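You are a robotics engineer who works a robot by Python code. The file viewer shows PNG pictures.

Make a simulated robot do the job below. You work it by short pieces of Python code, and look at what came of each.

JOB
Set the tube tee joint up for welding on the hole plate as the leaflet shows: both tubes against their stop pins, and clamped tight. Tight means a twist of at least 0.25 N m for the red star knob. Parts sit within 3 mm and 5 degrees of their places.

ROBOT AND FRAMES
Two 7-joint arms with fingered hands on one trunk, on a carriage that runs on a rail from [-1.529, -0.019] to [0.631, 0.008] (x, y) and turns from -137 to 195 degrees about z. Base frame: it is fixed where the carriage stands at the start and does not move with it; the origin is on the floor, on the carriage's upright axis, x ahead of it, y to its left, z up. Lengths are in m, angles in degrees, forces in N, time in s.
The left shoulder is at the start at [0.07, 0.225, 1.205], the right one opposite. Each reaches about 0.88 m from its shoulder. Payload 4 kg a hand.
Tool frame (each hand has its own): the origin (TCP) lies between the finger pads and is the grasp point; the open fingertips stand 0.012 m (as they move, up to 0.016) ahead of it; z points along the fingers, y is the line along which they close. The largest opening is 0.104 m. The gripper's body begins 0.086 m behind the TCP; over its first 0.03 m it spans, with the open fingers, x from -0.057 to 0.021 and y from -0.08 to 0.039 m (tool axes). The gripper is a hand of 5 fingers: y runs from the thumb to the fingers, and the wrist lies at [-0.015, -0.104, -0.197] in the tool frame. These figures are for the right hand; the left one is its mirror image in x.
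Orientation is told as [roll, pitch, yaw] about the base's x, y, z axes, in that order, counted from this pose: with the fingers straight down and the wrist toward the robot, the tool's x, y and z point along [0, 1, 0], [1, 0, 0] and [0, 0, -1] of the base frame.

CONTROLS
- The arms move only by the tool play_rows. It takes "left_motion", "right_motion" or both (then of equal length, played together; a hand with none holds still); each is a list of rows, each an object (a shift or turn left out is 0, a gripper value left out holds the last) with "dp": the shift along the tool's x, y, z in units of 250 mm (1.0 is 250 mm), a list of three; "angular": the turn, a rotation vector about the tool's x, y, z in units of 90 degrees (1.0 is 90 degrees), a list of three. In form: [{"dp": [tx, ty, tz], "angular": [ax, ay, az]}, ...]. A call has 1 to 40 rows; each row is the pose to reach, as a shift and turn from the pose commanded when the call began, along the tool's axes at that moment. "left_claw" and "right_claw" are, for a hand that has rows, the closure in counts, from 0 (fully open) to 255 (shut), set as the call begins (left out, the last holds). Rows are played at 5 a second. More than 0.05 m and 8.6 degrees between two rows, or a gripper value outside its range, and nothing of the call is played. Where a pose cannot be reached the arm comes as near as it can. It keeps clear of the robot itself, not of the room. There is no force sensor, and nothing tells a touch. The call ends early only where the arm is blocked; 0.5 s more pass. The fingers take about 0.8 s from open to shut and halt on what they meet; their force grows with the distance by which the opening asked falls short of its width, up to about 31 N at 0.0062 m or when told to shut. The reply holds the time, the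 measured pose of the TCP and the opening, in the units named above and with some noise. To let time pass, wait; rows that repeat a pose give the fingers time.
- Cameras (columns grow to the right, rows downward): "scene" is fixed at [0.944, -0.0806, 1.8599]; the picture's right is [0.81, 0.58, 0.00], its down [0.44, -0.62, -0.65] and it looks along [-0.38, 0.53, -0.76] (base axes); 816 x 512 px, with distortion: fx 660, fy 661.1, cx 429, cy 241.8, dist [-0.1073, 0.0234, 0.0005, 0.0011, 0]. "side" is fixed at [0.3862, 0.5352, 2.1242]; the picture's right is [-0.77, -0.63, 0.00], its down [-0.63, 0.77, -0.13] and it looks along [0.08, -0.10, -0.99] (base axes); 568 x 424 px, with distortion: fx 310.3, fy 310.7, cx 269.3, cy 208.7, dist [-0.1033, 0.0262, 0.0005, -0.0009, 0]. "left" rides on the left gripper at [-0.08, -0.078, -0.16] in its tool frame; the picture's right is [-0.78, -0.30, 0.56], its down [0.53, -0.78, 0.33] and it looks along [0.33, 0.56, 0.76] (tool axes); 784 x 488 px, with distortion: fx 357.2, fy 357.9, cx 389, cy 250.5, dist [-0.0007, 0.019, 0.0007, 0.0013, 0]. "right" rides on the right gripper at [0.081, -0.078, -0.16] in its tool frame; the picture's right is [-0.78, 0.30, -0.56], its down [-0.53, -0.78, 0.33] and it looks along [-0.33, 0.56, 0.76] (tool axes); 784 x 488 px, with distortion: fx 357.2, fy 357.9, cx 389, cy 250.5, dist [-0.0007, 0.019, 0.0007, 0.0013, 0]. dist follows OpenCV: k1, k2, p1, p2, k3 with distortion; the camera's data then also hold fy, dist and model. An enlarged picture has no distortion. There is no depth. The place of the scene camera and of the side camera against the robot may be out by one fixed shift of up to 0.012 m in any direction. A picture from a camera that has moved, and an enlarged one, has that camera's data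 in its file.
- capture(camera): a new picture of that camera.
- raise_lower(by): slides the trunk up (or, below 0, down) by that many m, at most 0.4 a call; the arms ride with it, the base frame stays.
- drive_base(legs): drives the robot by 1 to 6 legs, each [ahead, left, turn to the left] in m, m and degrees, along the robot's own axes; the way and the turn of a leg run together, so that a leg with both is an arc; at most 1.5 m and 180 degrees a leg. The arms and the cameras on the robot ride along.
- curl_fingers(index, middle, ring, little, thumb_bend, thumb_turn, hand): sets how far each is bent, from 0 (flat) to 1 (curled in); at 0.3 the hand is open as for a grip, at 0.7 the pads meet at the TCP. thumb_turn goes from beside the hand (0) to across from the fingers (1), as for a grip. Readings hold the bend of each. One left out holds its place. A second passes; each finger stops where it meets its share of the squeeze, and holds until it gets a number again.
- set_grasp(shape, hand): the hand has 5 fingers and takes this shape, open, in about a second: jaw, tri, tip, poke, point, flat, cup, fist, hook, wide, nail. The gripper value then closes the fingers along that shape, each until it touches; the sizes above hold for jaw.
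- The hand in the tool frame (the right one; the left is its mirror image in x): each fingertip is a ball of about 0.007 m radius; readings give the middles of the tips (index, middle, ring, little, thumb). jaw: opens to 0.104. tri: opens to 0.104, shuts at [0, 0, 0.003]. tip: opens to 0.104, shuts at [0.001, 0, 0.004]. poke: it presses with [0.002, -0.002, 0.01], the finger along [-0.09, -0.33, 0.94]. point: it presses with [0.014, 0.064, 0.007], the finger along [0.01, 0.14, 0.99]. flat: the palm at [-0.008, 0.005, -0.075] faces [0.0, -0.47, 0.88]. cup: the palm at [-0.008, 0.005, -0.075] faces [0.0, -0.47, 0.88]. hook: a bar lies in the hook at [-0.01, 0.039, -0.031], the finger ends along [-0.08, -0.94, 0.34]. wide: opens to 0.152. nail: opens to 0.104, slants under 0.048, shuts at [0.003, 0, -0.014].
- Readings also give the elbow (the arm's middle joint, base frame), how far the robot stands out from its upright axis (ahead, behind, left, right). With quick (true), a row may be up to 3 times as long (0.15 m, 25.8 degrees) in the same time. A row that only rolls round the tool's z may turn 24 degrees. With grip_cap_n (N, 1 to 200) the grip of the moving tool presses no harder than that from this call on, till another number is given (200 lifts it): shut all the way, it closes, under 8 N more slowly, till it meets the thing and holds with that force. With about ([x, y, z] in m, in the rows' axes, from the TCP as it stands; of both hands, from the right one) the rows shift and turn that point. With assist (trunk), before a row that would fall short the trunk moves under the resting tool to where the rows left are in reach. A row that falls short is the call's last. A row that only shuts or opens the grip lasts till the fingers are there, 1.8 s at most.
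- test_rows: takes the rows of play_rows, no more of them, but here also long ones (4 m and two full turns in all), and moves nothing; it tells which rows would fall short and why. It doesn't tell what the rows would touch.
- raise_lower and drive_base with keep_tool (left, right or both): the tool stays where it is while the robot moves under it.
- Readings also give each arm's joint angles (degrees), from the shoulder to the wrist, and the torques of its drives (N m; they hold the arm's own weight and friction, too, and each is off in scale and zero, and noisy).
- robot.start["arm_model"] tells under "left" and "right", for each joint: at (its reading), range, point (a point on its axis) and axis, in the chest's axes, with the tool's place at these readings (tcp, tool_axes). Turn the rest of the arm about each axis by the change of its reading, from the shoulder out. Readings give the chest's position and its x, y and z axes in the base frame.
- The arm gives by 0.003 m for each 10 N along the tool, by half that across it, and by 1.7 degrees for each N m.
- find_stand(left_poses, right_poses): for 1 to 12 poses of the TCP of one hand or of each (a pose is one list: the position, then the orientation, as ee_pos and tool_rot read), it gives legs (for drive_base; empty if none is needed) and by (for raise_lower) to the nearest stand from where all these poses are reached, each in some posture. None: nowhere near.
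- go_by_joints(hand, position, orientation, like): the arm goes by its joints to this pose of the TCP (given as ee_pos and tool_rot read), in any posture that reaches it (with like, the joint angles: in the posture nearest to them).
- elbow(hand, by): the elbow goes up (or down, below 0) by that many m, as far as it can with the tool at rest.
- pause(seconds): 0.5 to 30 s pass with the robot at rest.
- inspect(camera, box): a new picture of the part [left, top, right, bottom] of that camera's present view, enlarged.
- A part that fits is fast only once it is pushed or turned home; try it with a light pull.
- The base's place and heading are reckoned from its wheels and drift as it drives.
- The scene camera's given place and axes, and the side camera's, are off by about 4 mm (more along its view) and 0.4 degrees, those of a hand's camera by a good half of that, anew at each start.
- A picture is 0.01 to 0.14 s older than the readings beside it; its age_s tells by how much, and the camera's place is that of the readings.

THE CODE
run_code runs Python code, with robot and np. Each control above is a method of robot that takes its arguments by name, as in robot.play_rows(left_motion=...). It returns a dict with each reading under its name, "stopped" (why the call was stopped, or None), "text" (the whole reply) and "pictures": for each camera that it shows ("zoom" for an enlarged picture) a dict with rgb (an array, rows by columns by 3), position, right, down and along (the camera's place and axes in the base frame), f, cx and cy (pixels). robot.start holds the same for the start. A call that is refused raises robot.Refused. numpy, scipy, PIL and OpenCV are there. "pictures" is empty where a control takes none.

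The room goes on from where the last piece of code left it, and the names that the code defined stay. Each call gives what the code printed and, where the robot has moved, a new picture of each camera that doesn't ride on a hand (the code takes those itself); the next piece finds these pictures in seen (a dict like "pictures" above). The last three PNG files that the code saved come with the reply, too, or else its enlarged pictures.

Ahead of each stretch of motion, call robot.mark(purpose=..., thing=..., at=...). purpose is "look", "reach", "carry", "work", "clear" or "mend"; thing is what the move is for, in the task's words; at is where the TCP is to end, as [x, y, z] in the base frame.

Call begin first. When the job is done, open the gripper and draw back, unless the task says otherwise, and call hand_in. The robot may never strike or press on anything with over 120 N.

Request:
begin()

```text
The code runs in /workdir/runs/start0.
t: 0.0
left_ee_pos: [0.3234, 0.4831, 1.1207]
left_tool_rot: [0.0, 0.0, 0.0]
left_width: 0.1034
left_shape: jaw
left_bend: [0.3, 0.3, 0.3, 0.3, 0.3, 0.97]
left_fingertips: [[-0.0063, 0.0573, 0.0023], [0.0112, 0.0586, 0.0045], [0.0282, 0.0595, 0.0009], [0.0434, 0.0565, -0.0187], [-0.0002, -0.0584, 0.0021]]
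left_joint angles: [-26.3, 62.4, 73.3, 126.9, 84.6, -103.0, 10.5]
left_joint torques: [2.61, 13.23, 5.08, 0.08, -0.07, 0.91, 0.1]
left_elbow: [0.0111, 0.5345, 1.0756]
right_ee_pos: [0.6255, 0.0088, 1.2191]
right_tool_rot: [0.0, -0.1, 0.1]
right_width: 0.1035
right_shape: jaw
right_bend: [0.3, 0.3, 0.3, 0.3, 0.3, 0.97]
right_fingertips: [[0.0063, 0.0585, 0.0034], [-0.011, 0.0593, 0.005], [-0.0287, 0.0585, 0.0], [-0.0431, 0.0572, -0.0188], [-0.0004, -0.059, 0.002]]
right_joint angles: [106.4, 12.2, -76.7, 76.5, -111.6, 93.4, -118.7]
right_joint torques: [20.06, 1.08, 4.29, -3.49, -0.81, -0.56, -0.26]
right_elbow: [0.3896, -0.2771, 1.3076]
trunk travel left (down, up): [-0.7, 0.24]
robot x, y, heading: [0.0009, -0.0018, 0.1]
stands out: [0.853, 1.75, 0.599, 0.35]
chest position: [-0.0002, -0.0001, 1.2045]
chest axes: [[1.0, 0.0, 0.0], [0.0, 1.0, 0.0], [0.0, 0.0, 1.0]]
at 0 s; pictures: scene, side
```

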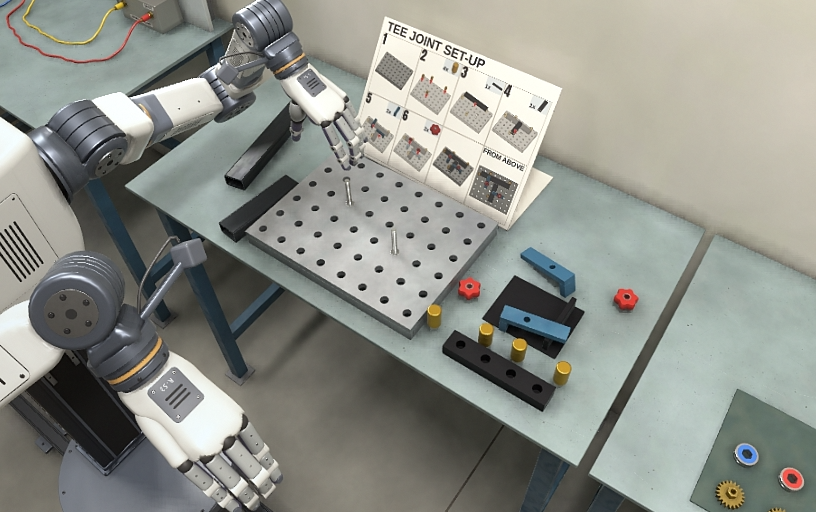

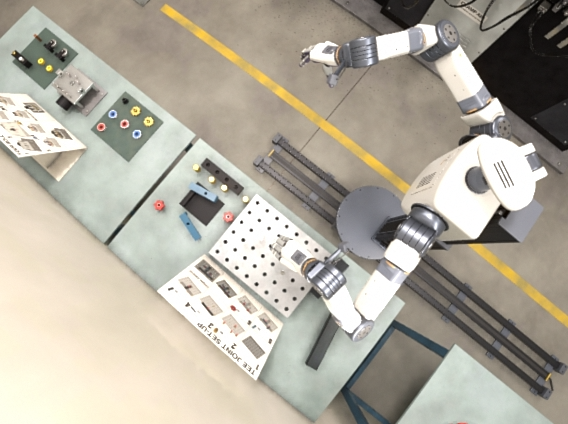

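```python
print(robot.start.keys())
print(robot.start['arm_model'])
from PIL import Image
import os
def save(pic,name):
    Image.fromarray(pic['rgb']).save(name)
r=robot.inspect(camera='scene',box=[350,10,570,235]); print(r.keys(), r['text']); z=r['pictures']['zoom']; print({k:v for k,v in z.items() if k!='rgb'}, z['rgb'].shape)
save(z,'z1.png')
r=robot.inspect(camera='scene',box=[410,230,660,420]); save(r['pictures']['zoom'],'z2.png')
r=robot.inspect(camera='scene',box=[200,90,510,350]); save(r['pictures']['zoom'],'z3.png')
```

```text
dict_keys(['stopped', 'text', 't', 'left_ee_pos', 'left_tool_rot', 'left_width', 'left_shape', 'left_bend', 'left_fingertips', 'left_joint angles', 'left_joint torques', 'left_elbow', 'right_ee_pos', 'right_tool_rot', 'right_width', 'right_shape', 'right_bend', 'right_fingertips', 'right_joint angles', 'right_joint torques', 'right_elbow', 'trunk travel left (down, up)', 'robot x, y, heading', 'stands out', 'chest position', 'chest axes', 'pictures', 'arm_model'])
{'left': {'at': [-26.28, 62.41, 73.29, 126.95, 84.62, -103.0, 10.54], 'range': [[-66.0, 170.0], [-23.0, 147.0], [-147.0, 147.0], [2.0, 144.0], [-164.0, 164.0], [-115.0, 115.0], [-172.0, 172.0]], 'point': [[0.07, 0.155, 0.0], [0.07, 0.225, 0.0], [0.0491, 0.3154, -0.0423], [0.0129, 0.5352, -0.1285], [0.0818, 0.5365, -0.0501], [0.2188, 0.4977, 0.1145], [0.2519, 0.4977, 0.0705]], 'axis': [[0.0, -1.0, 0.0], [0.8966, 0.0, -0.4427], [0.205, -0.8863, 0.4152], [0.746, -0.1331, -0.6525], [-0.6296, 0.1783, -0.7562], [-0.1461, -0.9831, -0.1102], [-0.6018, -0.0001, 0.7986]], 'slides': [False, False, False, False, False, False, False], 'tcp': [0.3232, 0.4827, -0.0828], 'tool_axes': [[0.0, 1.0, 0.0001], [1.0, 0.0, 0.0], [0.0, 0.0001, -1.0]]}, 'right': {'at': [106.42, 12.2, -76.7, 76.47, -111.61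, 93.37, -118.72], 'range': [[-66.0, 170.0], [-23.0, 147.0], [-147.0, 147.0], [2.0, 144.0], [-164.0, 164.0], [-115.0, 115.0], [-172.0, 172.0]], 'point': [[0.07, -0.155, 0.0], [0.07, -0.225, 0.0], [0.1656, -0.2466, 0.0282], [0.3914, -0.2778, 0.0995], [0.4446, -0.1967, 0.1379], [0.5203, -0.0063, 0.211], [0.5534, -0.0063, 0.1671]], 'axis': [[0.0, -1.0, 0.0], [0.2826, 0.0, -0.9592], [0.9376, -0.2113, 0.2763], [-0.3217, -0.2248, 0.9198], [0.3479, 0.8754, 0.3357], [-0.7003, 0.4807, -0.5277], [0.6018, -0.0001, -0.7986]], 'slides': [False, False, False, False, False, False, False], 'tcp': [0.6248, 0.0087, 0.0137], 'tool_axes': [[0.0002, 1.0, 0.0001], [1.0, -0.0002, 0.0], [0.0, 0.0001, -1.0]]}}
dict_keys(['stopped', 'text', '2.23 times; it has an f, cx and cy of its own', 'pictures']) 2.23 times; it has an f, cx and cy of its own
{'position': array([ 0.944 , -0.0806,  1.8599]), 'right': array([0.8141, 0.5808, 0.    ]), 'down': array([ 0.441 , -0.6181, -0.6508]), 'along': array([-0.3779,  0.5298, -0.7593]), 'f': 1470.5, 'cx': 337.5, 'cy': 525.0, 'age_s': 0.104} (510, 816, 3)
at 0 s; pictures: z1.png, z2.png, z3.png
```

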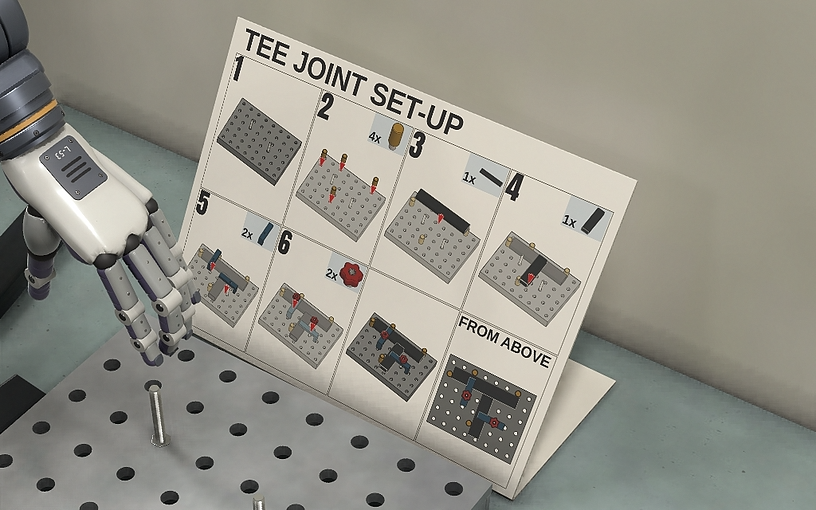

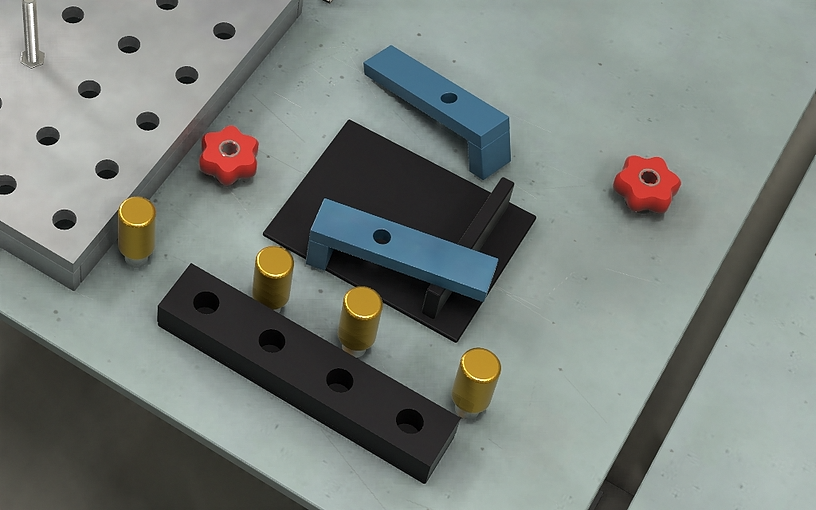

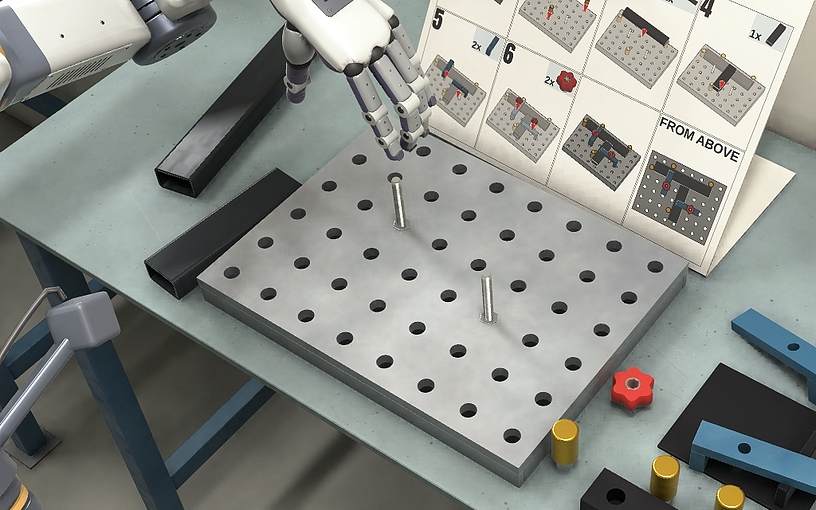

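```python
r=robot.inspect(camera='scene',box=[460,140,540,220]); print(r['text']); save(r['pictures']['zoom'],'z1.png')
r=robot.inspect(camera='scene',box=[405,50,505,135]); save(r['pictures']['zoom'],'z2.png')
r=robot.inspect(camera='scene',box=[360,100,480,190]); save(r['pictures']['zoom'],'z3.png')
```

```text
6.34 times; it has an f, cx and cy of its own
at 0 s; pictures: z1.png, z2.png, z3.png
```

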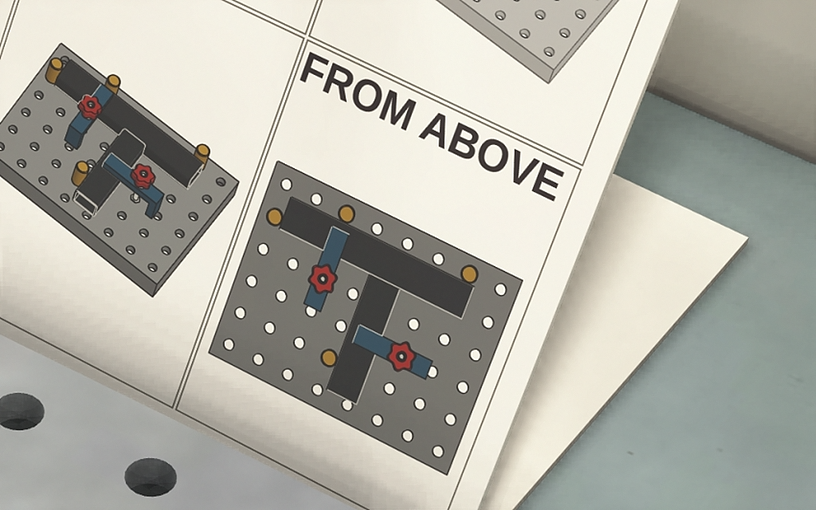

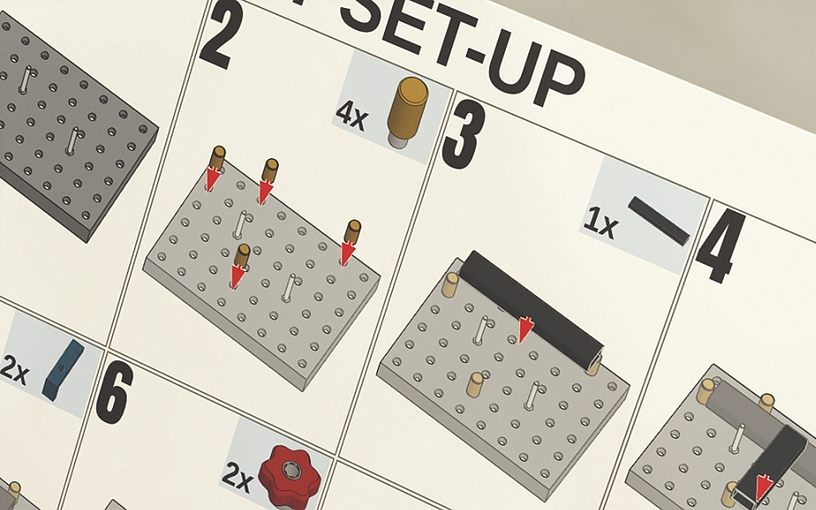

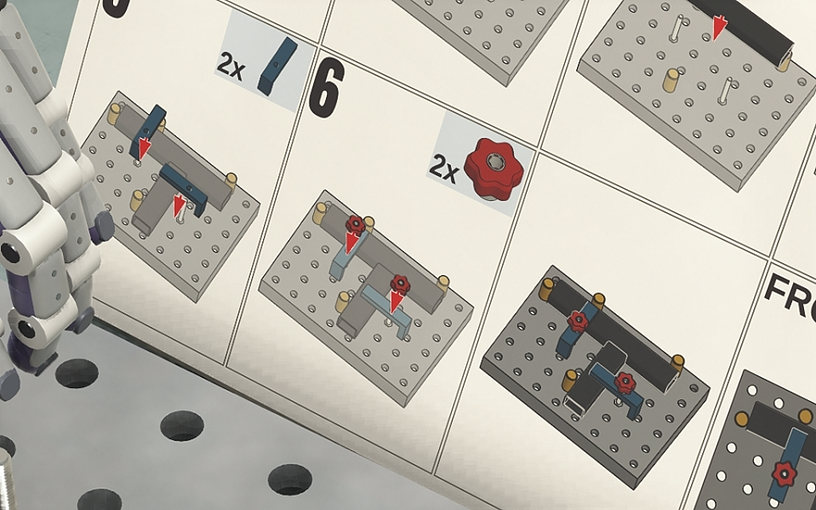

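```python
import cv2
r=robot.inspect(camera='scene',box=[465,160,525,215]); z=r['pictures']['zoom']; save(z,'lf.png'); print(r['text'])
r0=robot.inspect(camera='scene',box=[460,140,540,220])['pictures']['zoom']
src=np.float32([[277,161],[522,281],[447,474],[208,352]])
dst=np.float32([[50,50],[850,50],[850,650],[50,650]])
H=cv2.getPerspectiveTransform(src,dst)
Image.fromarray(cv2.warpPerspective(r0['rgb'],H,(900,700),flags=cv2.INTER_CUBIC)).save('z1.png')
r=robot.inspect(camera='side',box=[140,140,270,260]); save(r['pictures']['zoom'],'z2.png'); zs1=r['pictures']['zoom']
r=robot.inspect(camera='side',box=[200,180,400,380]); save(r['pictures']['zoom'],'z3.png'); zs2=r['pictures']['zoom']
print({k:v for k,v in robot.start['pictures']['scene'].items() if k!='rgb'})
```

```text
9.23 times; it has an f, cx and cy of its own
{'position': array([ 0.944 , -0.0806,  1.8599]), 'right': array([0.8141, 0.5808, 0.    ]), 'down': array([ 0.441 , -0.6181, -0.6508]), 'along': array([-0.3779,  0.5298, -0.7593]), 'f': 660.0, 'cx': 429.0, 'cy': 241.8, 'fy': 661.1, 'dist': array([-0.1073,  0.0234,  0.0005,  0.0011,  0.    ]), 'model': 'radial', 'age_s': 0.104}
at 0 s; pictures: z1.png, z2.png, z3.png
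```

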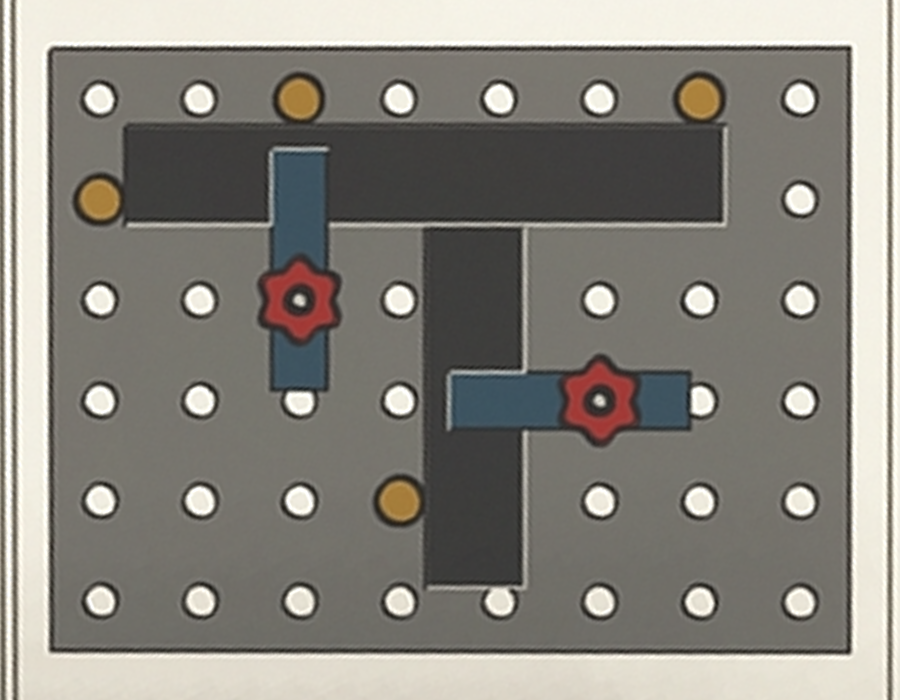

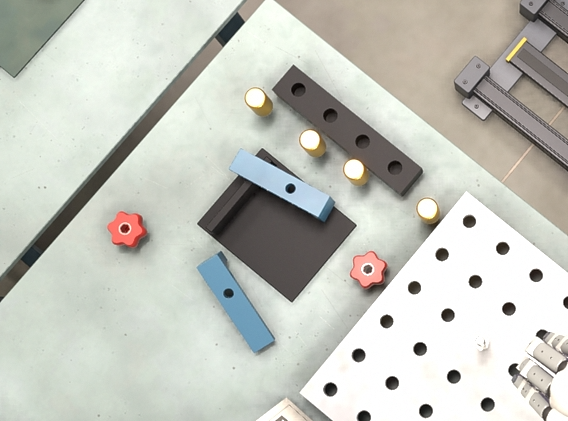

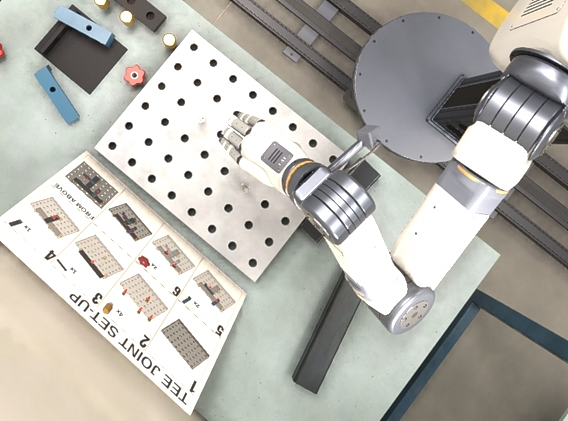

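```python
from scipy.spatial.transform import Rotation as Rot
from scipy.optimize import least_squares
def camR(p): return np.array([p['right'],p['down'],p['along']],float)
def Kof(p): return np.array([[p['f'],0,p['cx']],[0,p.get('fy',p['f']),p['cy']],[0,0,1.]])
def ray(p,uv):
    uv=np.array(uv,float).reshape(-1,1,2)
    d=np.array(p.get('dist',np.zeros(5)),float)
    n=cv2.undistortPointsIter(uv,Kof(p),d,None,None,(3,50,1e-9)).reshape(-1,2)
    v=np.c_[n,np.ones(len(n))]@camR(p)
    return v/np.linalg.norm(v,axis=1)[:,None]
def onz(p,uv,z):
    v=ray(p,uv); o=np.array(p['position'])
    P=o+v*((z-o[2])/v[:,2])[:,None]
    return P[0] if np.ndim(uv)==1 else P
def proj(p,P):
    P2=np.array(P,float).reshape(-1,3)
    c=(P2-np.array(p['position']))@camR(p).T
    uv,_=cv2.projectPoints(c,np.zeros(3),np.zeros(3),Kof(p),np.array(p.get('dist',np.zeros(5)),float))
    uv=uv.reshape(-1,2)
    return uv[0] if np.ndim(P)==1 else uv
def tri(obs):
    A=np.zeros((3,3));b=np.zeros(3)
    for p,uv in obs:
        v=ray(p,uv)[0];M=np.eye(3)-np.outer(v,v);A+=M;b+=M@np.array(p['position'])
    X=np.linalg.solve(A,b)
    e=[np.linalg.norm(np.cross(X-np.array(p['position']),ray(p,uv)[0])) for p,uv in obs]
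    return X,np.round(e,4)
np.set_printoptions(precision=4,suppress=True,linewidth=150)
def zoom(cam,box,name=None):
    z=robot.inspect(camera=cam,box=[int(b) for b in box])['pictures']['zoom']
    if name: save(z,name)
    return z
def blobs(p,thr,amin,amax):
    g=cv2.cvtColor(p['rgb'],cv2.COLOR_RGB2GRAY)
    m=(g<thr).astype(np.uint8)
    cs,_=cv2.findContours(m,cv2.RETR_LIST,cv2.CHAIN_APPROX_NONE)
    out=[]
    for c in cs:
        a=cv2.contourArea(c)
        if amin<a<amax and len(c)>=8:
            e=cv2.fitEllipse(c)
            if abs(a/(np.pi*e[1][0]*e[1][1]/4)-1)<0.08: out.append([e[0][0],e[0][1],e[1][0],e[1][1]])
    return np.array(out)
sP=zoom('scene',[240,150,505,340],'z1.png')
dP=zoom('side',[205,190,335,325],'z2.png')
bs=blobs(sP,85,80,600); bd=blobs(dP,130,50,400)
print(len(bs),len(bd))
print(bs);print(bd)
```

```text
47 38
[[501.6443 435.4761  19.2817  23.1922]
 [441.5311 400.2664  18.6557  22.5479]
 [544.6705 384.8089  18.3005  22.7588]
 [668.2213 364.0799  11.0543  13.3876]
 [383.0706 366.3448  17.6594  22.6284]
 [484.9984 351.2752  17.4991  22.4557]
 [585.6351 336.3926  17.5722  21.9585]
 [326.2732 333.3973  17.3753  22.4261]
 [427.3331 318.6001  17.2883  21.8036]
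 [526.817  304.2096  16.8918  21.6071]
 [271.3032 301.3533  16.8933  22.1798]
 [625.1116 289.887   16.6549  21.7039]
 [371.1184 287.0873  16.4207  21.568 ]
 [217.8277 270.2332  16.2653  22.0225]
 [566.7427 259.0342  16.3827  21.4665]
 [316.609  256.3517  15.8933  21.7327]
 [662.7556 245.3178  15.8134  21.5397]
 [414.0596 242.7151  15.8994  20.9187]
 [166.1847 240.0746  15.8128  21.5189]
 [510.3035 229.2493  15.7907  21.1376]
 [263.7435 226.5418  15.3813  21.3546]
 [605.1436 215.913   15.6671  20.7158]
 [360.151  213.3733  15.258   20.9702]
 [115.5701 210.5954  15.0817  21.6665]
 [698.908  202.5459  15.3314  20.852 ]
 [455.2648 200.296   15.1276  20.8128]
 [212.3871 197.5028  15.1383  21.2126]
 [549.2106 187.1958  15.3098  20.3932]
 [307.6064 184.6799  14.9243  21.2759]
 [642.0073 174.3215  14.9724  20.5027]
 [401.922  171.9486  14.5005  20.8051]
 [162.1231 169.4586  14.723   21.0698]
 [494.9651 159.2058  14.6463  20.5516]
 [256.5916 156.9291  14.1973  20.9448]
 [586.686  146.8929  14.5014  19.9924]
 [441.8909 132.0597  14.2365  20.3545]
 [206.885  129.8686  14.0058  20.622 ]
 [532.8481 120.0122  14.172   19.8877]
 [299.0773 117.7513  13.8108  20.329 ]
 [390.4062 105.8425  13.7601  19.9362]
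 [480.4417  93.9644  13.7797  19.4484]
 [249.8506  91.6773  13.7181  20.1686]
 [429.455   68.5063  13.2336  19.4715]
 [291.3737  55.0039  12.6072  19.8899]
 [379.6434  43.8328  12.5691  19.4769]
 [785.5769  39.7419  11.2775  12.1222]
 [732.8659  14.3661  10.6154  12.4893]]
[[334.5244 367.8155  11.4184  12.323 ]
 [169.1638 365.3822  11.3976  19.0604]
 [303.4417 341.7433  11.374   12.2067]
 [359.2832 335.8818  12.0067  12.2697]
 [272.4959 315.864   11.2057  11.876 ]
 [328.2147 309.9489  11.9159  12.1529]
 [384.0968 303.9318  12.0285  12.3107]
 [241.604  290.2454  11.3741  11.6557]
 [297.4529 284.299   11.3521  11.9834]
 [353.027  278.4561  11.5515  12.1605]
 [211.3023 264.6036  11.2948  11.4475]
 [266.6806 258.8877  11.4064  11.7291]
 [180.885  239.4949  10.7091  11.3903]
 [236.3752 233.6248  11.2608  11.4192]
 [291.5473 227.6215  11.2426  11.467 ]
 [150.6248 214.3752  11.2608  11.4192]
 [206.1571 208.521   10.8578  11.2971]
 [261.2282 202.7204  11.2376  11.3204]
 [120.7308 189.5139  10.8213  11.4354]
 [426.0995 185.5932  11.1246  11.3643]
 [176.     183.6097  10.4671  11.1117]
 [231.0111 177.9401  11.1082  11.3428]
 [395.3258 160.7486  10.8523  11.2778]
 [146.1086 158.8908  10.7473  11.0272]
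 [201.0144 153.3067  10.5105  11.0345]
 [364.7831 136.3552  10.9004  11.1443]
 [171.1207 128.6292  10.542   11.0843]
 [225.8238 123.0459  10.4454  10.6659]
 [280.0222 117.4437  10.4667  10.9994]
 [334.5826 111.9309  10.3011  11.2914]
 [ 29.8478 103.706    8.4844   9.0888]
 [195.9195  98.7724  10.1794  10.5889]
 [250.2671  93.1104  10.4947  10.7187]
 [304.4772  87.6975  10.6499  11.0605]
 [220.4716  68.9507  10.3641  10.8717]
 [274.6214  63.5712  10.0732  10.6828]
 [245.      39.5      9.7811  10.8451]
 [ 85.1774  10.0815   8.0792   8.4928]]
at 0 s; pictures: z1.png, z2.png
```

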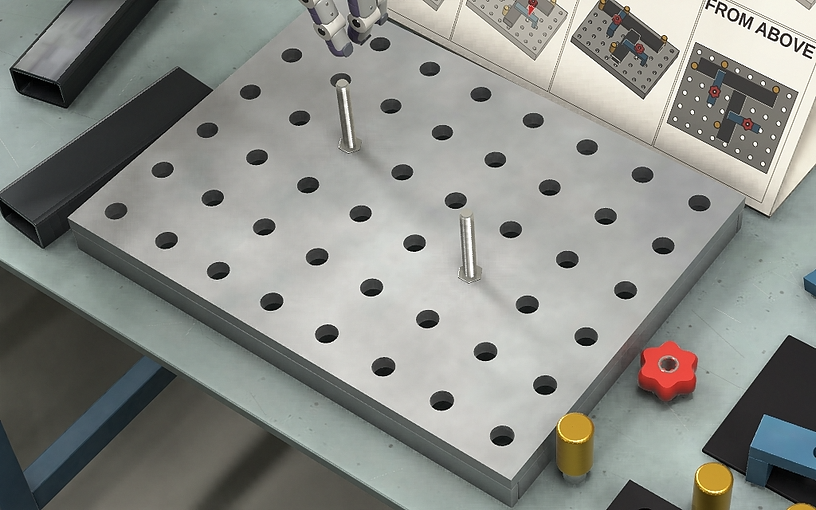

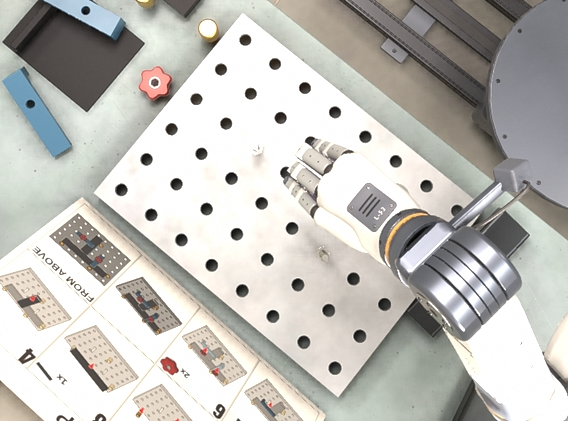

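```python
cs={(0,0):(379.6,43.8),(7,0):(698.9,202.5),(7,5):(501.6,435.5),(0,5):(115.6,210.6)}
cd={(0,0):(334.5,367.8),(7,0):(120.7,189.5),(7,5):(245,39.5),(2,5):(395.3,160.7)}
def assign(b,c):
    H=cv2.getPerspectiveTransform(np.float32(list(c.values())),np.float32(list(c.keys())))
    g=cv2.perspectiveTransform(b[:,:2].reshape(-1,1,2).astype(np.float32),H).reshape(-1,2)
    out={}
    for q,u in zip(g,b):
        k=np.round(q)
        if np.abs(q-k).max()<0.08 and 0<=k[0]<=7 and 0<=k[1]<=5: out[(int(k[0]),int(k[1]))]=u[:2]
    return out
As=assign(bs,cs);Ad=assign(bd,cd)
print(len(As),len(Ad))
for k in [(0,0),(7,0),(7,5),(2,5),(4,2)]:
    print(k,*tri([(sP,As[k]),(dP,Ad[k])]))
def grid(x,k,pitch=0.05):
    c,s=np.cos(x[3]),np.sin(x[3])
    return np.array([x[0]+pitch*(k[0]*c+k[1]*s),x[1]+pitch*(k[0]*s-k[1]*c),x[2]])
for p,A in [(sP,As),(dP,Ad)]:
    f=lambda x:np.concatenate([proj(p,grid(x,k))-u for k,u in A.items()])
    s=least_squares(f,[0.1,0.7,0.85,0]);print(s.x,np.degrees(s.x[3]),np.sqrt(np.mean(s.fun**2)))
```

```text
10 35
(0, 0) [0.1974 0.6842 0.8807] [0.0158 0.0158]
(7, 0) [0.5333 0.6706 0.9172] [0.002 0.002]
(7, 5) [0.5361 0.4258 0.9135] [0.0004 0.0004]
(2, 5) [0.2896 0.4235 0.9118] [0.0013 0.0013]
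Traceback (most recent call last):
  File "code5", line 15, in <module>
    print(k,*tri([(sP,As[k]),(dP,Ad[k])]))
                      ~~^^^
KeyError: (4, 2)
at 0 s; pictures: none, as the robot has not moved
```

```python
cs={(1,0):(379.6,43.8),(7,0):(698.9,202.5),(7,5):(501.6,435.5),(0,5):(115.6,210.6)}
As=assign(bs,cs)
print(len(As),len(Ad))
for k in [(1,0),(7,0),(7,5),(2,5),(4,2),(0,1)]:
    print(k,*tri([(sP,As[k]),(dP,Ad[k])]))
def grid(x,k,pitch=0.05):
    c,s=np.cos(x[3]),np.sin(x[3])
    return np.array([x[0]+pitch*(k[0]*c+k[1]*s),x[1]+pitch*(k[0]*s-k[1]*c),x[2]])
for p,A in [(sP,As),(dP,Ad)]:
    f=lambda x:np.concatenate([proj(p,grid(x,k))-u for k,u in A.items()])
    s=least_squares(f,[0.1,0.7,0.85,0]);print(s.x,np.degrees(s.x[3]),np.sqrt(np.mean(s.fun**2)))
L=robot.capture(camera='left')['pictures']['left']; R_=robot.capture(camera='right')['pictures']['right']
save(L,'z1.png');save(R_,'z2.png')
print({k:v for k,v in L.items() if k!='rgb'})
```

```text
44 35
(1, 0) [0.2381 0.6683 0.9155] [0.0028 0.0028]
(7, 0) [0.5333 0.6706 0.9172] [0.002 0.002]
(7, 5) [0.5361 0.4258 0.9135] [0.0004 0.0004]
(2, 5) [0.2896 0.4235 0.9118] [0.0013 0.0013]
(4, 2) [0.3869 0.5715 0.9146] [0.0018 0.0018]
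(0, 1) [0.1891 0.6192 0.9142] [0.0028 0.0028]
[0.1745 0.6778 0.8987 0.0175] 1.0044255729602343 0.5041638081949237
[0.1877 0.6724 0.8939 0.0055] 0.3139204247232237 0.09253403641259891
{'position': array([0.2447, 0.403 , 1.2836]), 'right': array([-0.2957, -0.7764, -0.5567]), 'down': array([-0.7772,  0.5344, -0.3322]), 'along': array([ 0.5553,  0.3345, -0.7613]), 'f': 357.2, 'cx': 389.0, 'cy': 250.5, 'fy': 357.9, 'dist': array([-0.0007,  0.019 ,  0.0007,  0.0013,  0.    ]), 'model': 'radial', 'age_s': 0.106}
at 0 s; pictures: z1.png, z2.png
```

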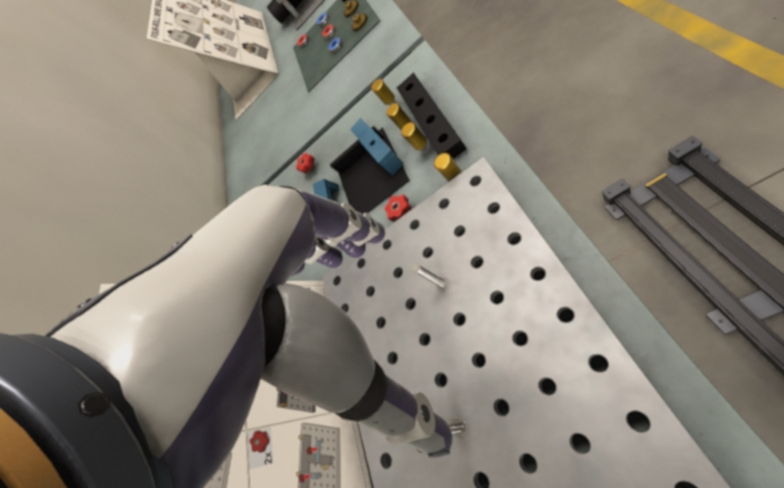

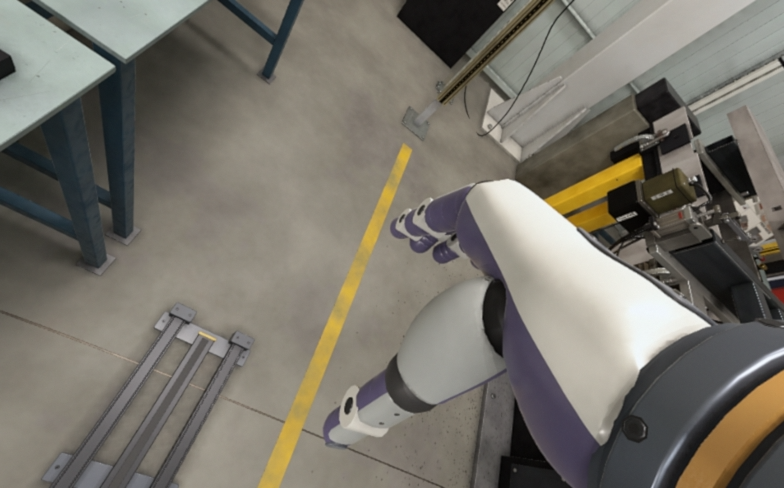

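```python
lP=zoom('left',[320,140,740,487],'z1.png')
bl=blobs(lP,70,60,1500)
print(lP['rgb'].shape,len(bl))
# approximate labels through projection
x0=np.array([0.187,0.673,0.90,0.0055])
def match(p,b,x,tol=20):
    A={}
    for c in range(8):
        for r in range(6):
            u=proj(p,grid(x,(c,r)));d=np.linalg.norm(b[:,:2]-u,axis=1);i=d.argmin()
            if d[i]<tol:A[(c,r)]=b[i,:2]
    return A
Al=match(lP,bl,x0);print(len(Al))
f=lambda x:np.concatenate([proj(lP,grid(x,k))-u for k,u in Al.items()])
s=least_squares(f,x0);print(s.x,np.degrees(s.x[3]),np.sqrt(np.mean(s.fun**2)))
for p,A in [(sP,As),(dP,Ad),(lP,Al)]:
    G=np.array([grid([0,0,0,0],k) for k in A]);U=np.array(list(A.values()))
    ok,rv,tv=cv2.solvePnP(G,U,Kof(p),None)
    Rm=cv2.Rodrigues(rv)[0]; Rw=camR(p).T@Rm; t=camR(p).T@tv.ravel()+p['position']
    print(t,Rot.from_matrix(Rw).as_rotvec(degrees=True), 'cam in plate',-Rm.T@tv.ravel(),np.std(cv2.projectPoints(G,rv,tv,Kof(p),None)[0].reshape(-1,2)-U))
```

```text
(488, 784, 3) 35
32
[0.1871 0.6677 0.8958 0.0153] 0.8745913759895978 0.38034574811195127
[0.1728 0.6794 0.8982] [0.4584 0.3748 1.0558] cam in plate [ 0.7508 -0.7663  0.9727] 0.06722137525066159
[0.1877 0.6723 0.8949] [0.4632 0.063  0.3166] cam in plate [ 0.1964 -0.1282  1.2306] 0.08203001374961948
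[0.1871 0.6677 0.8961] [ 0.3831 -0.1093  0.8904] cam in plate [ 0.0542 -0.2629  0.3891] 0.3275760546095257
at 0 s; pictures: z1.png
```

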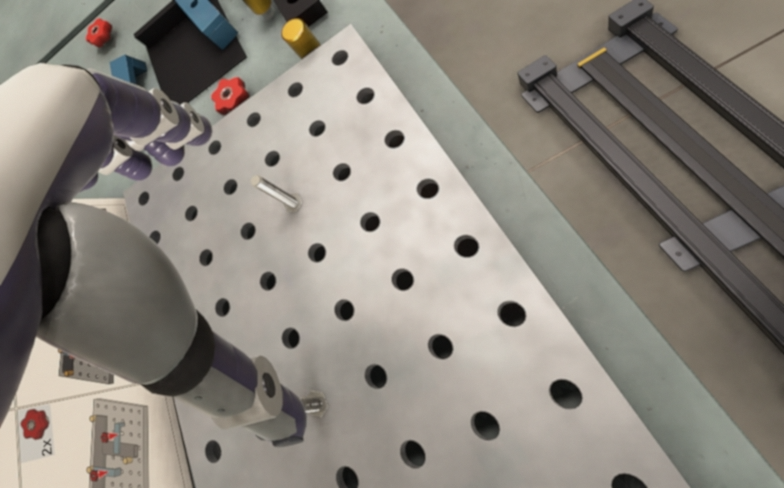

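```python
X0=np.array([0.187,0.669,0.896,np.radians(0.72)])
def pnp(p,A,x):
    G=np.array([grid(x,k) for k in A]);U=np.array(list(A.values()),float)
    R0=camR(p);rv=cv2.Rodrigues(R0)[0];tv=(-R0@np.array(p['position'])).reshape(3,1)
    ok,rv,tv=cv2.solvePnP(G,U,Kof(p),np.array(p.get('dist',np.zeros(5)),float),rv,tv,True)
    Rm=cv2.Rodrigues(rv)[0]
    return Rm,-Rm.T@tv.ravel()
CAL={'scene':pnp(sP,As,X0),'side':pnp(dP,Ad,X0)}
def fix(p,cam):
    q=dict(p);Rm,o=CAL[cam];q['right'],q['down'],q['along']=Rm;q['position']=o;return q
def Z(cam,box,name=None): 
    z=zoom(cam,box,name)
    return fix(z,cam) if cam in CAL else z
print(CAL)
s1=Z('scene',[415,295,585,415],'z1.png')
s2=Z('scene',[480,235,650,345],'z2.png')
d1=Z('side',[180,150,260,230],'z3.png')
```

```text
{'scene': (array([[ 0.8175,  0.576 ,  0.0008],
       [ 0.4416, -0.6258, -0.6429],
       [-0.3698,  0.5259, -0.7659]]), array([ 0.9474, -0.0878,  1.8687])), 'side': (array([[-0.7681, -0.6403,  0.0043],
       [-0.6349,  0.7607, -0.1348],
       [ 0.0831, -0.1062, -0.9909]]), array([0.385 , 0.5432, 2.1266]))}
at 0 s; pictures: z1.png, z2.png, z3.png
```

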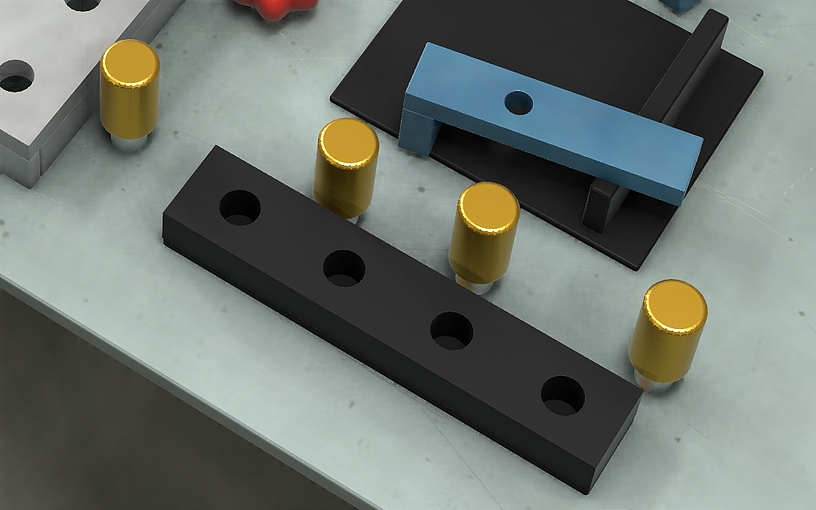

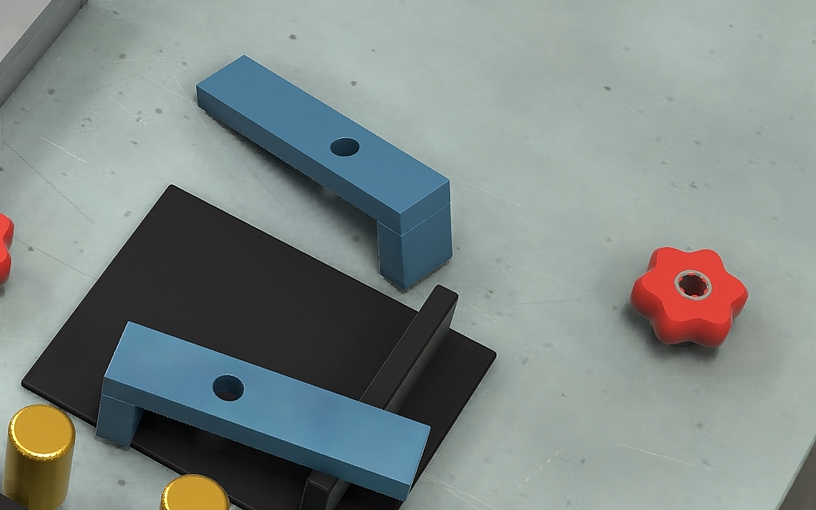

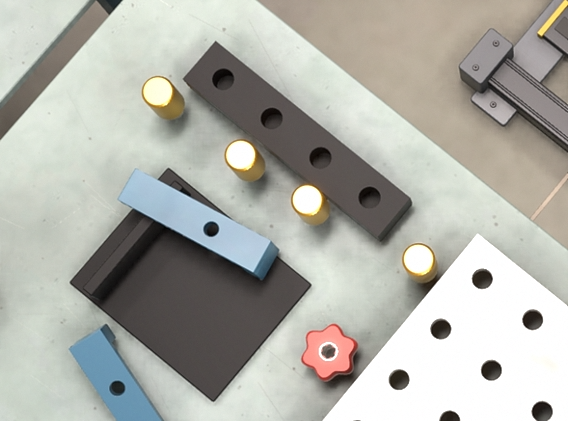

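```python
pins_px=[((130.5,63.5),(419.5,259.5)),((349,143),(308,200)),((489.5,207.5),(240.5,156)),((676,305.5),(158.5,91.5))]
PINS=[]
for a,b in pins_px:
    X,e=tri([(s1,a),(d1,b)]);print('pin top',X,e);PINS.append(X)
print('rack holes',[tri([(s1,a),(d1,b)]) for a,b in [((240,207),(369.5,196.5)),((563,395),(223,78.5))]])
print('rack corners',[tri([(s1,a),(d1,b)]) for a,b in [((216,146),(381,233)),((163,212),(411,199)),((587,466),(217,42)),((643,392),(184,76))]])
print('clampA hole',tri([(s1,(518.5,102.5)),(d1,(211,229))]))
print('clampA corners',[tri([(s1,a),(d1,b)]) for a,b in [((428,43),(254,271)),((405,94),(271,240)),((685,193),(136,169)),((703,137),(120,197))]])
print('mat corners',[tri([(s1,a),(d1,b)]) for a,b in [((331,99),(311,285)),((638,267),(169,168)),((763,71),(70,284))]])
print('plate corner',tri([(s1,(28,152)),(d1,(478,234))]))
d2=Z('side',[145,185,240,250],'z1.png')
s3=Z('scene',[440,265,500,310],'z2.png')
s4=Z('scene',[410,295,460,335],'z3.png')
```

```text
pin top [0.5838 0.445  0.9158] [0.0008 0.0008]
pin top [0.6785 0.4643 0.9161] [0.0005 0.0005]
pin top [0.7405 0.4713 0.9158] [0.0002 0.0002]
pin top [0.8218 0.4737 0.9175] [0.0004 0.0004]
rack holes [(array([0.6503, 0.4294, 0.887 ]), array([0.0002, 0.0002])), (array([0.8005, 0.4313, 0.8871]), array([0., 0.]))]
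rack corners [(array([0.6254, 0.4465, 0.8883]), array([0.0016, 0.0016])), (array([0.6249, 0.4101, 0.8848]), array([0.0006, 0.0006])), (array([0.8232, 0.4114, 0.8863]), array([0.0009, 0.0009])), (array([0.8253, 0.4497, 0.8881]), array([0.0003, 0.0003]))]
clampA hole (array([0.7229, 0.5281, 0.9055]), array([0., 0.]))
clampA corners [(array([0.6765, 0.5318, 0.9055]), array([0.0005, 0.0005])), (array([0.6821, 0.505 , 0.9048]), array([0., 0.])), (array([0.7991, 0.5299, 0.9037]), array([0.0003, 0.0003])), (array([0.793 , 0.5546, 0.9082]), array([0.0009, 0.0009]))]
mat corners [(array([0.645 , 0.5108, 0.8613]), array([0.0003, 0.0003])), (array([0.7933, 0.5123, 0.8637]), array([0.0007, 0.0007])), (array([0.7916, 0.6322, 0.8612]), array([0.0003, 0.0003]))]
plate corner (array([0.5654, 0.3983, 0.8916]), array([0.0002, 0.0002]))
at 0 s; pictures: z1.png, z2.png, z3.png
```

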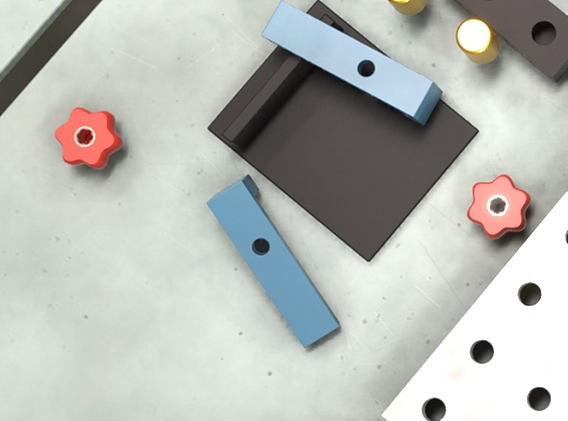

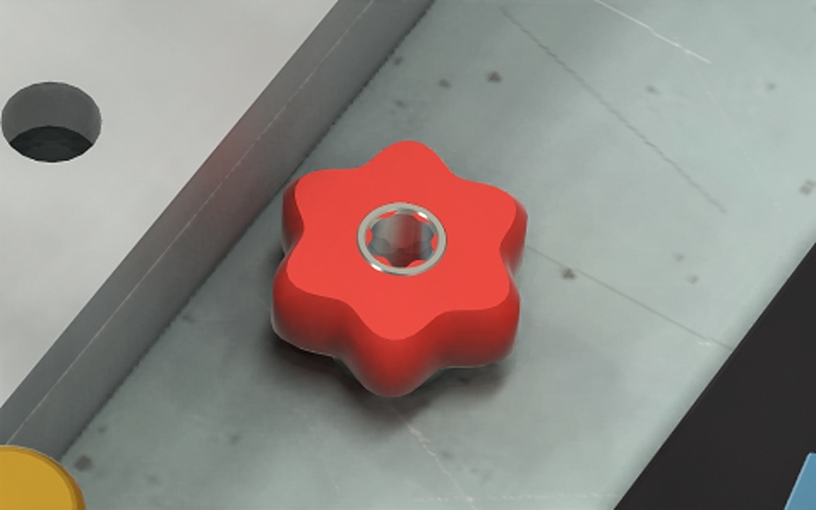

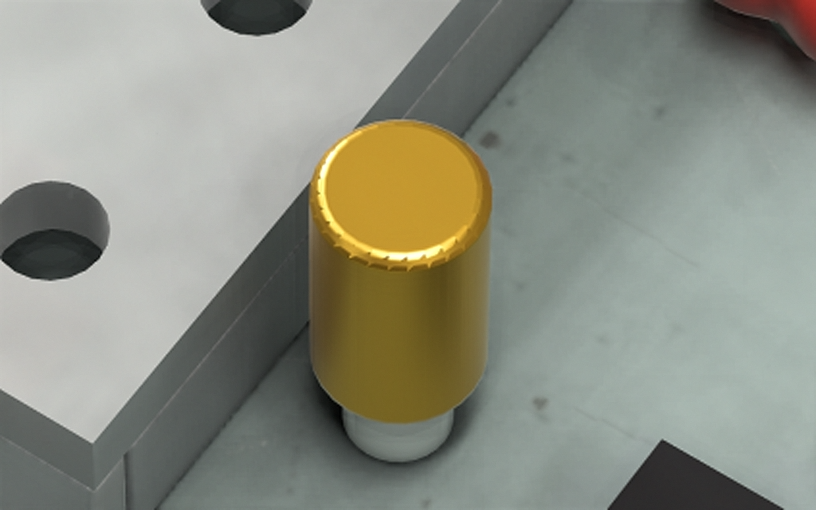

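```python
def z_at(p,uv,xy):
    v=ray(p,uv)[0];o=np.array(p['position']);t=np.dot(np.array(xy)-o[:2],v[:2])/np.dot(v[:2],v[:2]);return o+t*v
P=onz(s4,(401,191),0.916);print('top',P)
dist=np.dot(P-s4['position'],s4['along']);sc=dist/s4['f'];print('head dia',(492-310)*sc,'spigot dia',(454-344)*sc*1.035,'hole dia', (109-(-3))*sc)
hd=(P[:2]-s4['position'][:2]);hd/=np.linalg.norm(hd)
print('head bottom',z_at(s4,(398,423),P[:2]-hd*0.0125),'spigot bottom',z_at(s4,(398,462),P[:2]-hd*0.0075))
K1,e=tri([(s3,(402,238)),(d2,(497.5,205))]);print('knob1',K1,e)
K2,e=tri([(s2,(692.5,284)),(d2,(84.5,136))]);print('knob2',K2,e)
print('knob lobes',[ (onz(s3,u,K1[2])-K1)[:2] for u in [(408,141),(519,200),(511,293),(396,339),(288,275),(296,183)]])
print('clampB hole',tri([(s2,(344.5,146.5)),(d2,(261,246))]))
print('clampB corners',[tri([(s2,a),(d2,b)]) for a,b in [((196,86),(340,324)),((245,55),(305,347)),((450,181),(207,202)),((400,214),(245,176))]])
s5=Z('scene',[330,165,410,265],'z1.png')
s6=Z('scene',[210,95,320,250],'z2.png')
d3=Z('side',[295,245,365,380],'z3.png')
```

```text
top [0.584  0.4457 0.916 ]
head dia 0.024793167063107475 spigot dia 0.015509352033707615 hole dia 0.015257333577296908
head bottom [0.591  0.4353 0.8773] spigot bottom [0.5883 0.4395 0.8594]
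knob1 [0.5958 0.5416 0.8882] [0.0001 0.0001]
knob2 [0.845  0.6874 0.8885] [0.0001 0.0001]
knob lobes [array([-0.0098,  0.0172]), array([0.0115, 0.0175]), array([0.0204, 0.001 ]), array([ 0.0102, -0.0173]), array([-0.0109, -0.0167]), array([-0.0201, -0.0005])]
clampB hole (array([0.7004, 0.666 , 0.8921]), array([0.0001, 0.0001]))
clampB corners [(array([0.6281, 0.6736, 0.8722]), array([0.0005, 0.0005])), (array([0.6364, 0.7009, 0.8715]), array([0.0007, 0.0007])), (array([0.7458, 0.6662, 0.9031]), array([0.0004, 0.0004])), (array([0.7374, 0.6367, 0.9068]), array([0.0011, 0.0011]))]
at 0 s; pictures: z1.png, z2.png, z3.png
```

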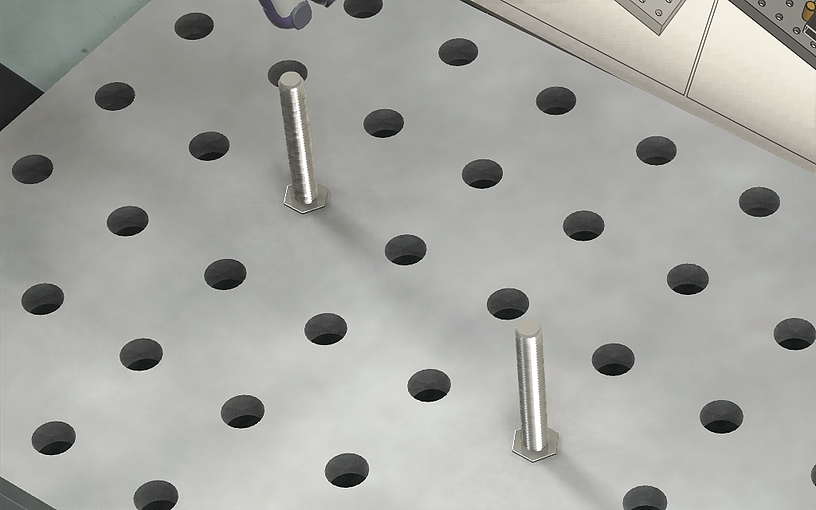

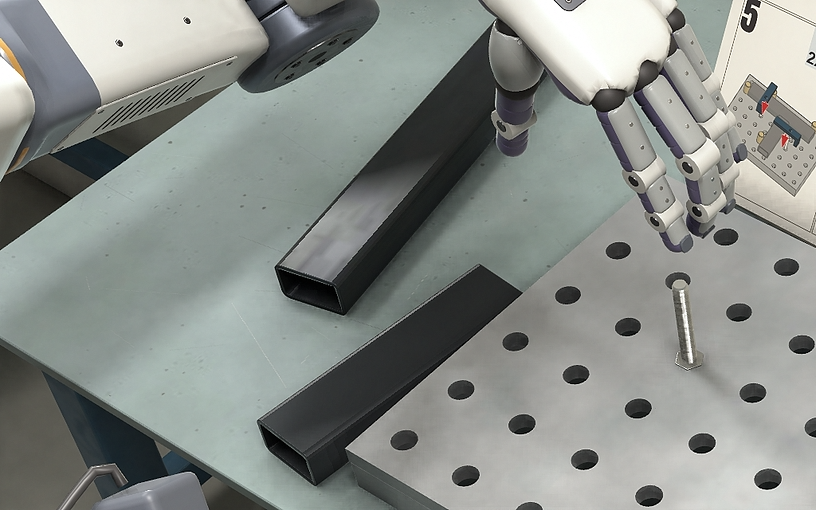

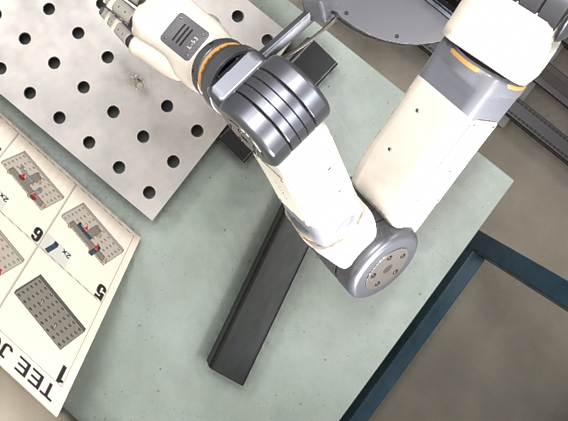

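```python
print('stud1',z_at(s5,(291,79),grid(X0,(2,2))[:2]),grid(X0,(2,2)),'stud2',z_at(s5,(528.5,328),grid(X0,(5,3))[:2]),grid(X0,(5,3)))
P=grid(X0,(5,3))+[0,0,.07];print('stud dia',28*np.dot(P-s5['position'],s5['along'])/s5['f'])
ZT=0.859
b=onz(s6,(346,314),ZT);print('long bottom corner',b,z_at(s6,(338,281),b[:2]))
b=onz(s6,(317,486),ZT);print('short bottom corner',b,z_at(s6,(308,455),b[:2]))
zt=ZT+0.03
print('long',onz(s6,[(275,265),(338,281),(490,29)],zt),onz(d3,[(211,368),(243,385)],zt))
print('short',onz(s6,[(257,419),(308,455),(480,264)],zt),onz(d3,[(337,62),(316,40),(244,162)],zt))
sF=fix(robot.start['pictures']['scene'],'scene');dF=fix(robot.start['pictures']['side'],'side')
print('leaflet top',tri([(sF,(386,17)),(dF,(258,379))]),tri([(sF,(562,89)),(dF,(158,291))]),'bottom',tri([(sF,(508,229)),(dF,(202,255))]),onz(dF,(284,323),ZT))
print('table corners',onz(sF,[(126,186),(577,465),(704,229)],ZT))
print(robot.start['text'])
```

```text
stud1 [0.2886 0.5706 0.9614] [0.2882 0.5703 0.896 ] stud2 [0.4391 0.5224 0.9611] [0.4389 0.5222 0.896 ]
stud dia 0.010012614423173345
long bottom corner [0.0519 0.4962 0.859 ] [0.0526 0.4972 0.889 ]
short bottom corner [0.1445 0.3801 0.859 ] [0.1451 0.381  0.8878]
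long [[ 0.0081  0.484   0.889 ]
 [ 0.0525  0.4972  0.889 ]
 [-0.0459  0.7465  0.889 ]] [[-0.0114  0.7856  0.889 ]
 [-0.0552  0.7755  0.889 ]]
short [[0.0991 0.383  0.889 ]
 [0.1461 0.3804 0.889 ]
 [0.117  0.5621 0.889 ]] [[0.0999 0.3817 0.889 ]
 [0.139  0.3768 0.889 ]
 [0.1145 0.5609 0.889 ]]
leaflet top (array([0.156 , 0.8722, 1.1237]), array([0.004, 0.004])) (array([0.5742, 0.8698, 1.1208]), array([0.0012, 0.0012])) bottom (array([0.576 , 0.725 , 0.8638]), array([0.0038, 0.0038])) [0.1528 0.7218 0.859 ]
table corners [[-0.1794  0.3511  0.859 ]
 [ 0.9147  0.365   0.859 ]
 [ 0.9045  0.9617  0.859 ]]
t: 0.0
left_ee_pos: [0.3234, 0.4831, 1.1207]
left_tool_rot: [0.0, 0.0, 0.0]
left_width: 0.1034
left_shape: jaw
left_bend: [0.3, 0.3, 0.3, 0.3, 0.3, 0.97]
left_fingertips: [[-0.0063, 0.0573, 0.0023], [0.0112, 0.0586, 0.0045], [0.0282, 0.0595, 0.0009], [0.0434, 0.0565, -0.0187], [-0.0002, -0.0584, 0.0021]]
left_joint angles: [-26.3, 62.4, 73.3, 126.9, 84.6, -103.0, 10.5]
left_joint torques: [2.61, 13.23, 5.08, 0.08, -0.07, 0.91, 0.1]
left_elbow: [0.0111, 0.5345, 1.0756]
right_ee_pos: [0.6255, 0.0088, 1.2191]
right_tool_rot: [0.0, -0.1, 0.1]
right_width: 0.1035
right_shape: jaw
right_bend: [0.3, 0.3, 0.3, 0.3, 0.3, 0.97]
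right_fingertips: [[0.0063, 0.0585, 0.0034], [-0.011, 0.0593, 0.005], [-0.0287, 0.0585, 0.0], [-0.0431, 0.0572, -0.0188], [-0.0004, -0.059, 0.002]]
right_joint angles: [106.4, 12.2, -76.7, 76.5, -111.6, 93.4, -118.7]
right_joint torques: [20.06, 1.08, 4.29, -3.49, -0.81, -0.56, -0.26]
right_elbow: [0.3896, -0.2771, 1.3076]
trunk travel left (down, up): [-0.7, 0.24]
robot x, y, heading: [0.0009, -0.0018, 0.1]
stands out: [0.853, 1.75, 0.599, 0.35]
chest position: [-0.0002, -0.0001, 1.2045]
chest axes: [[1.0, 0.0, 0.0], [0.0, 1.0, 0.0], [0.0, 0.0, 1.0]]
at 0 s; pictures: none, as the robot has not moved
```

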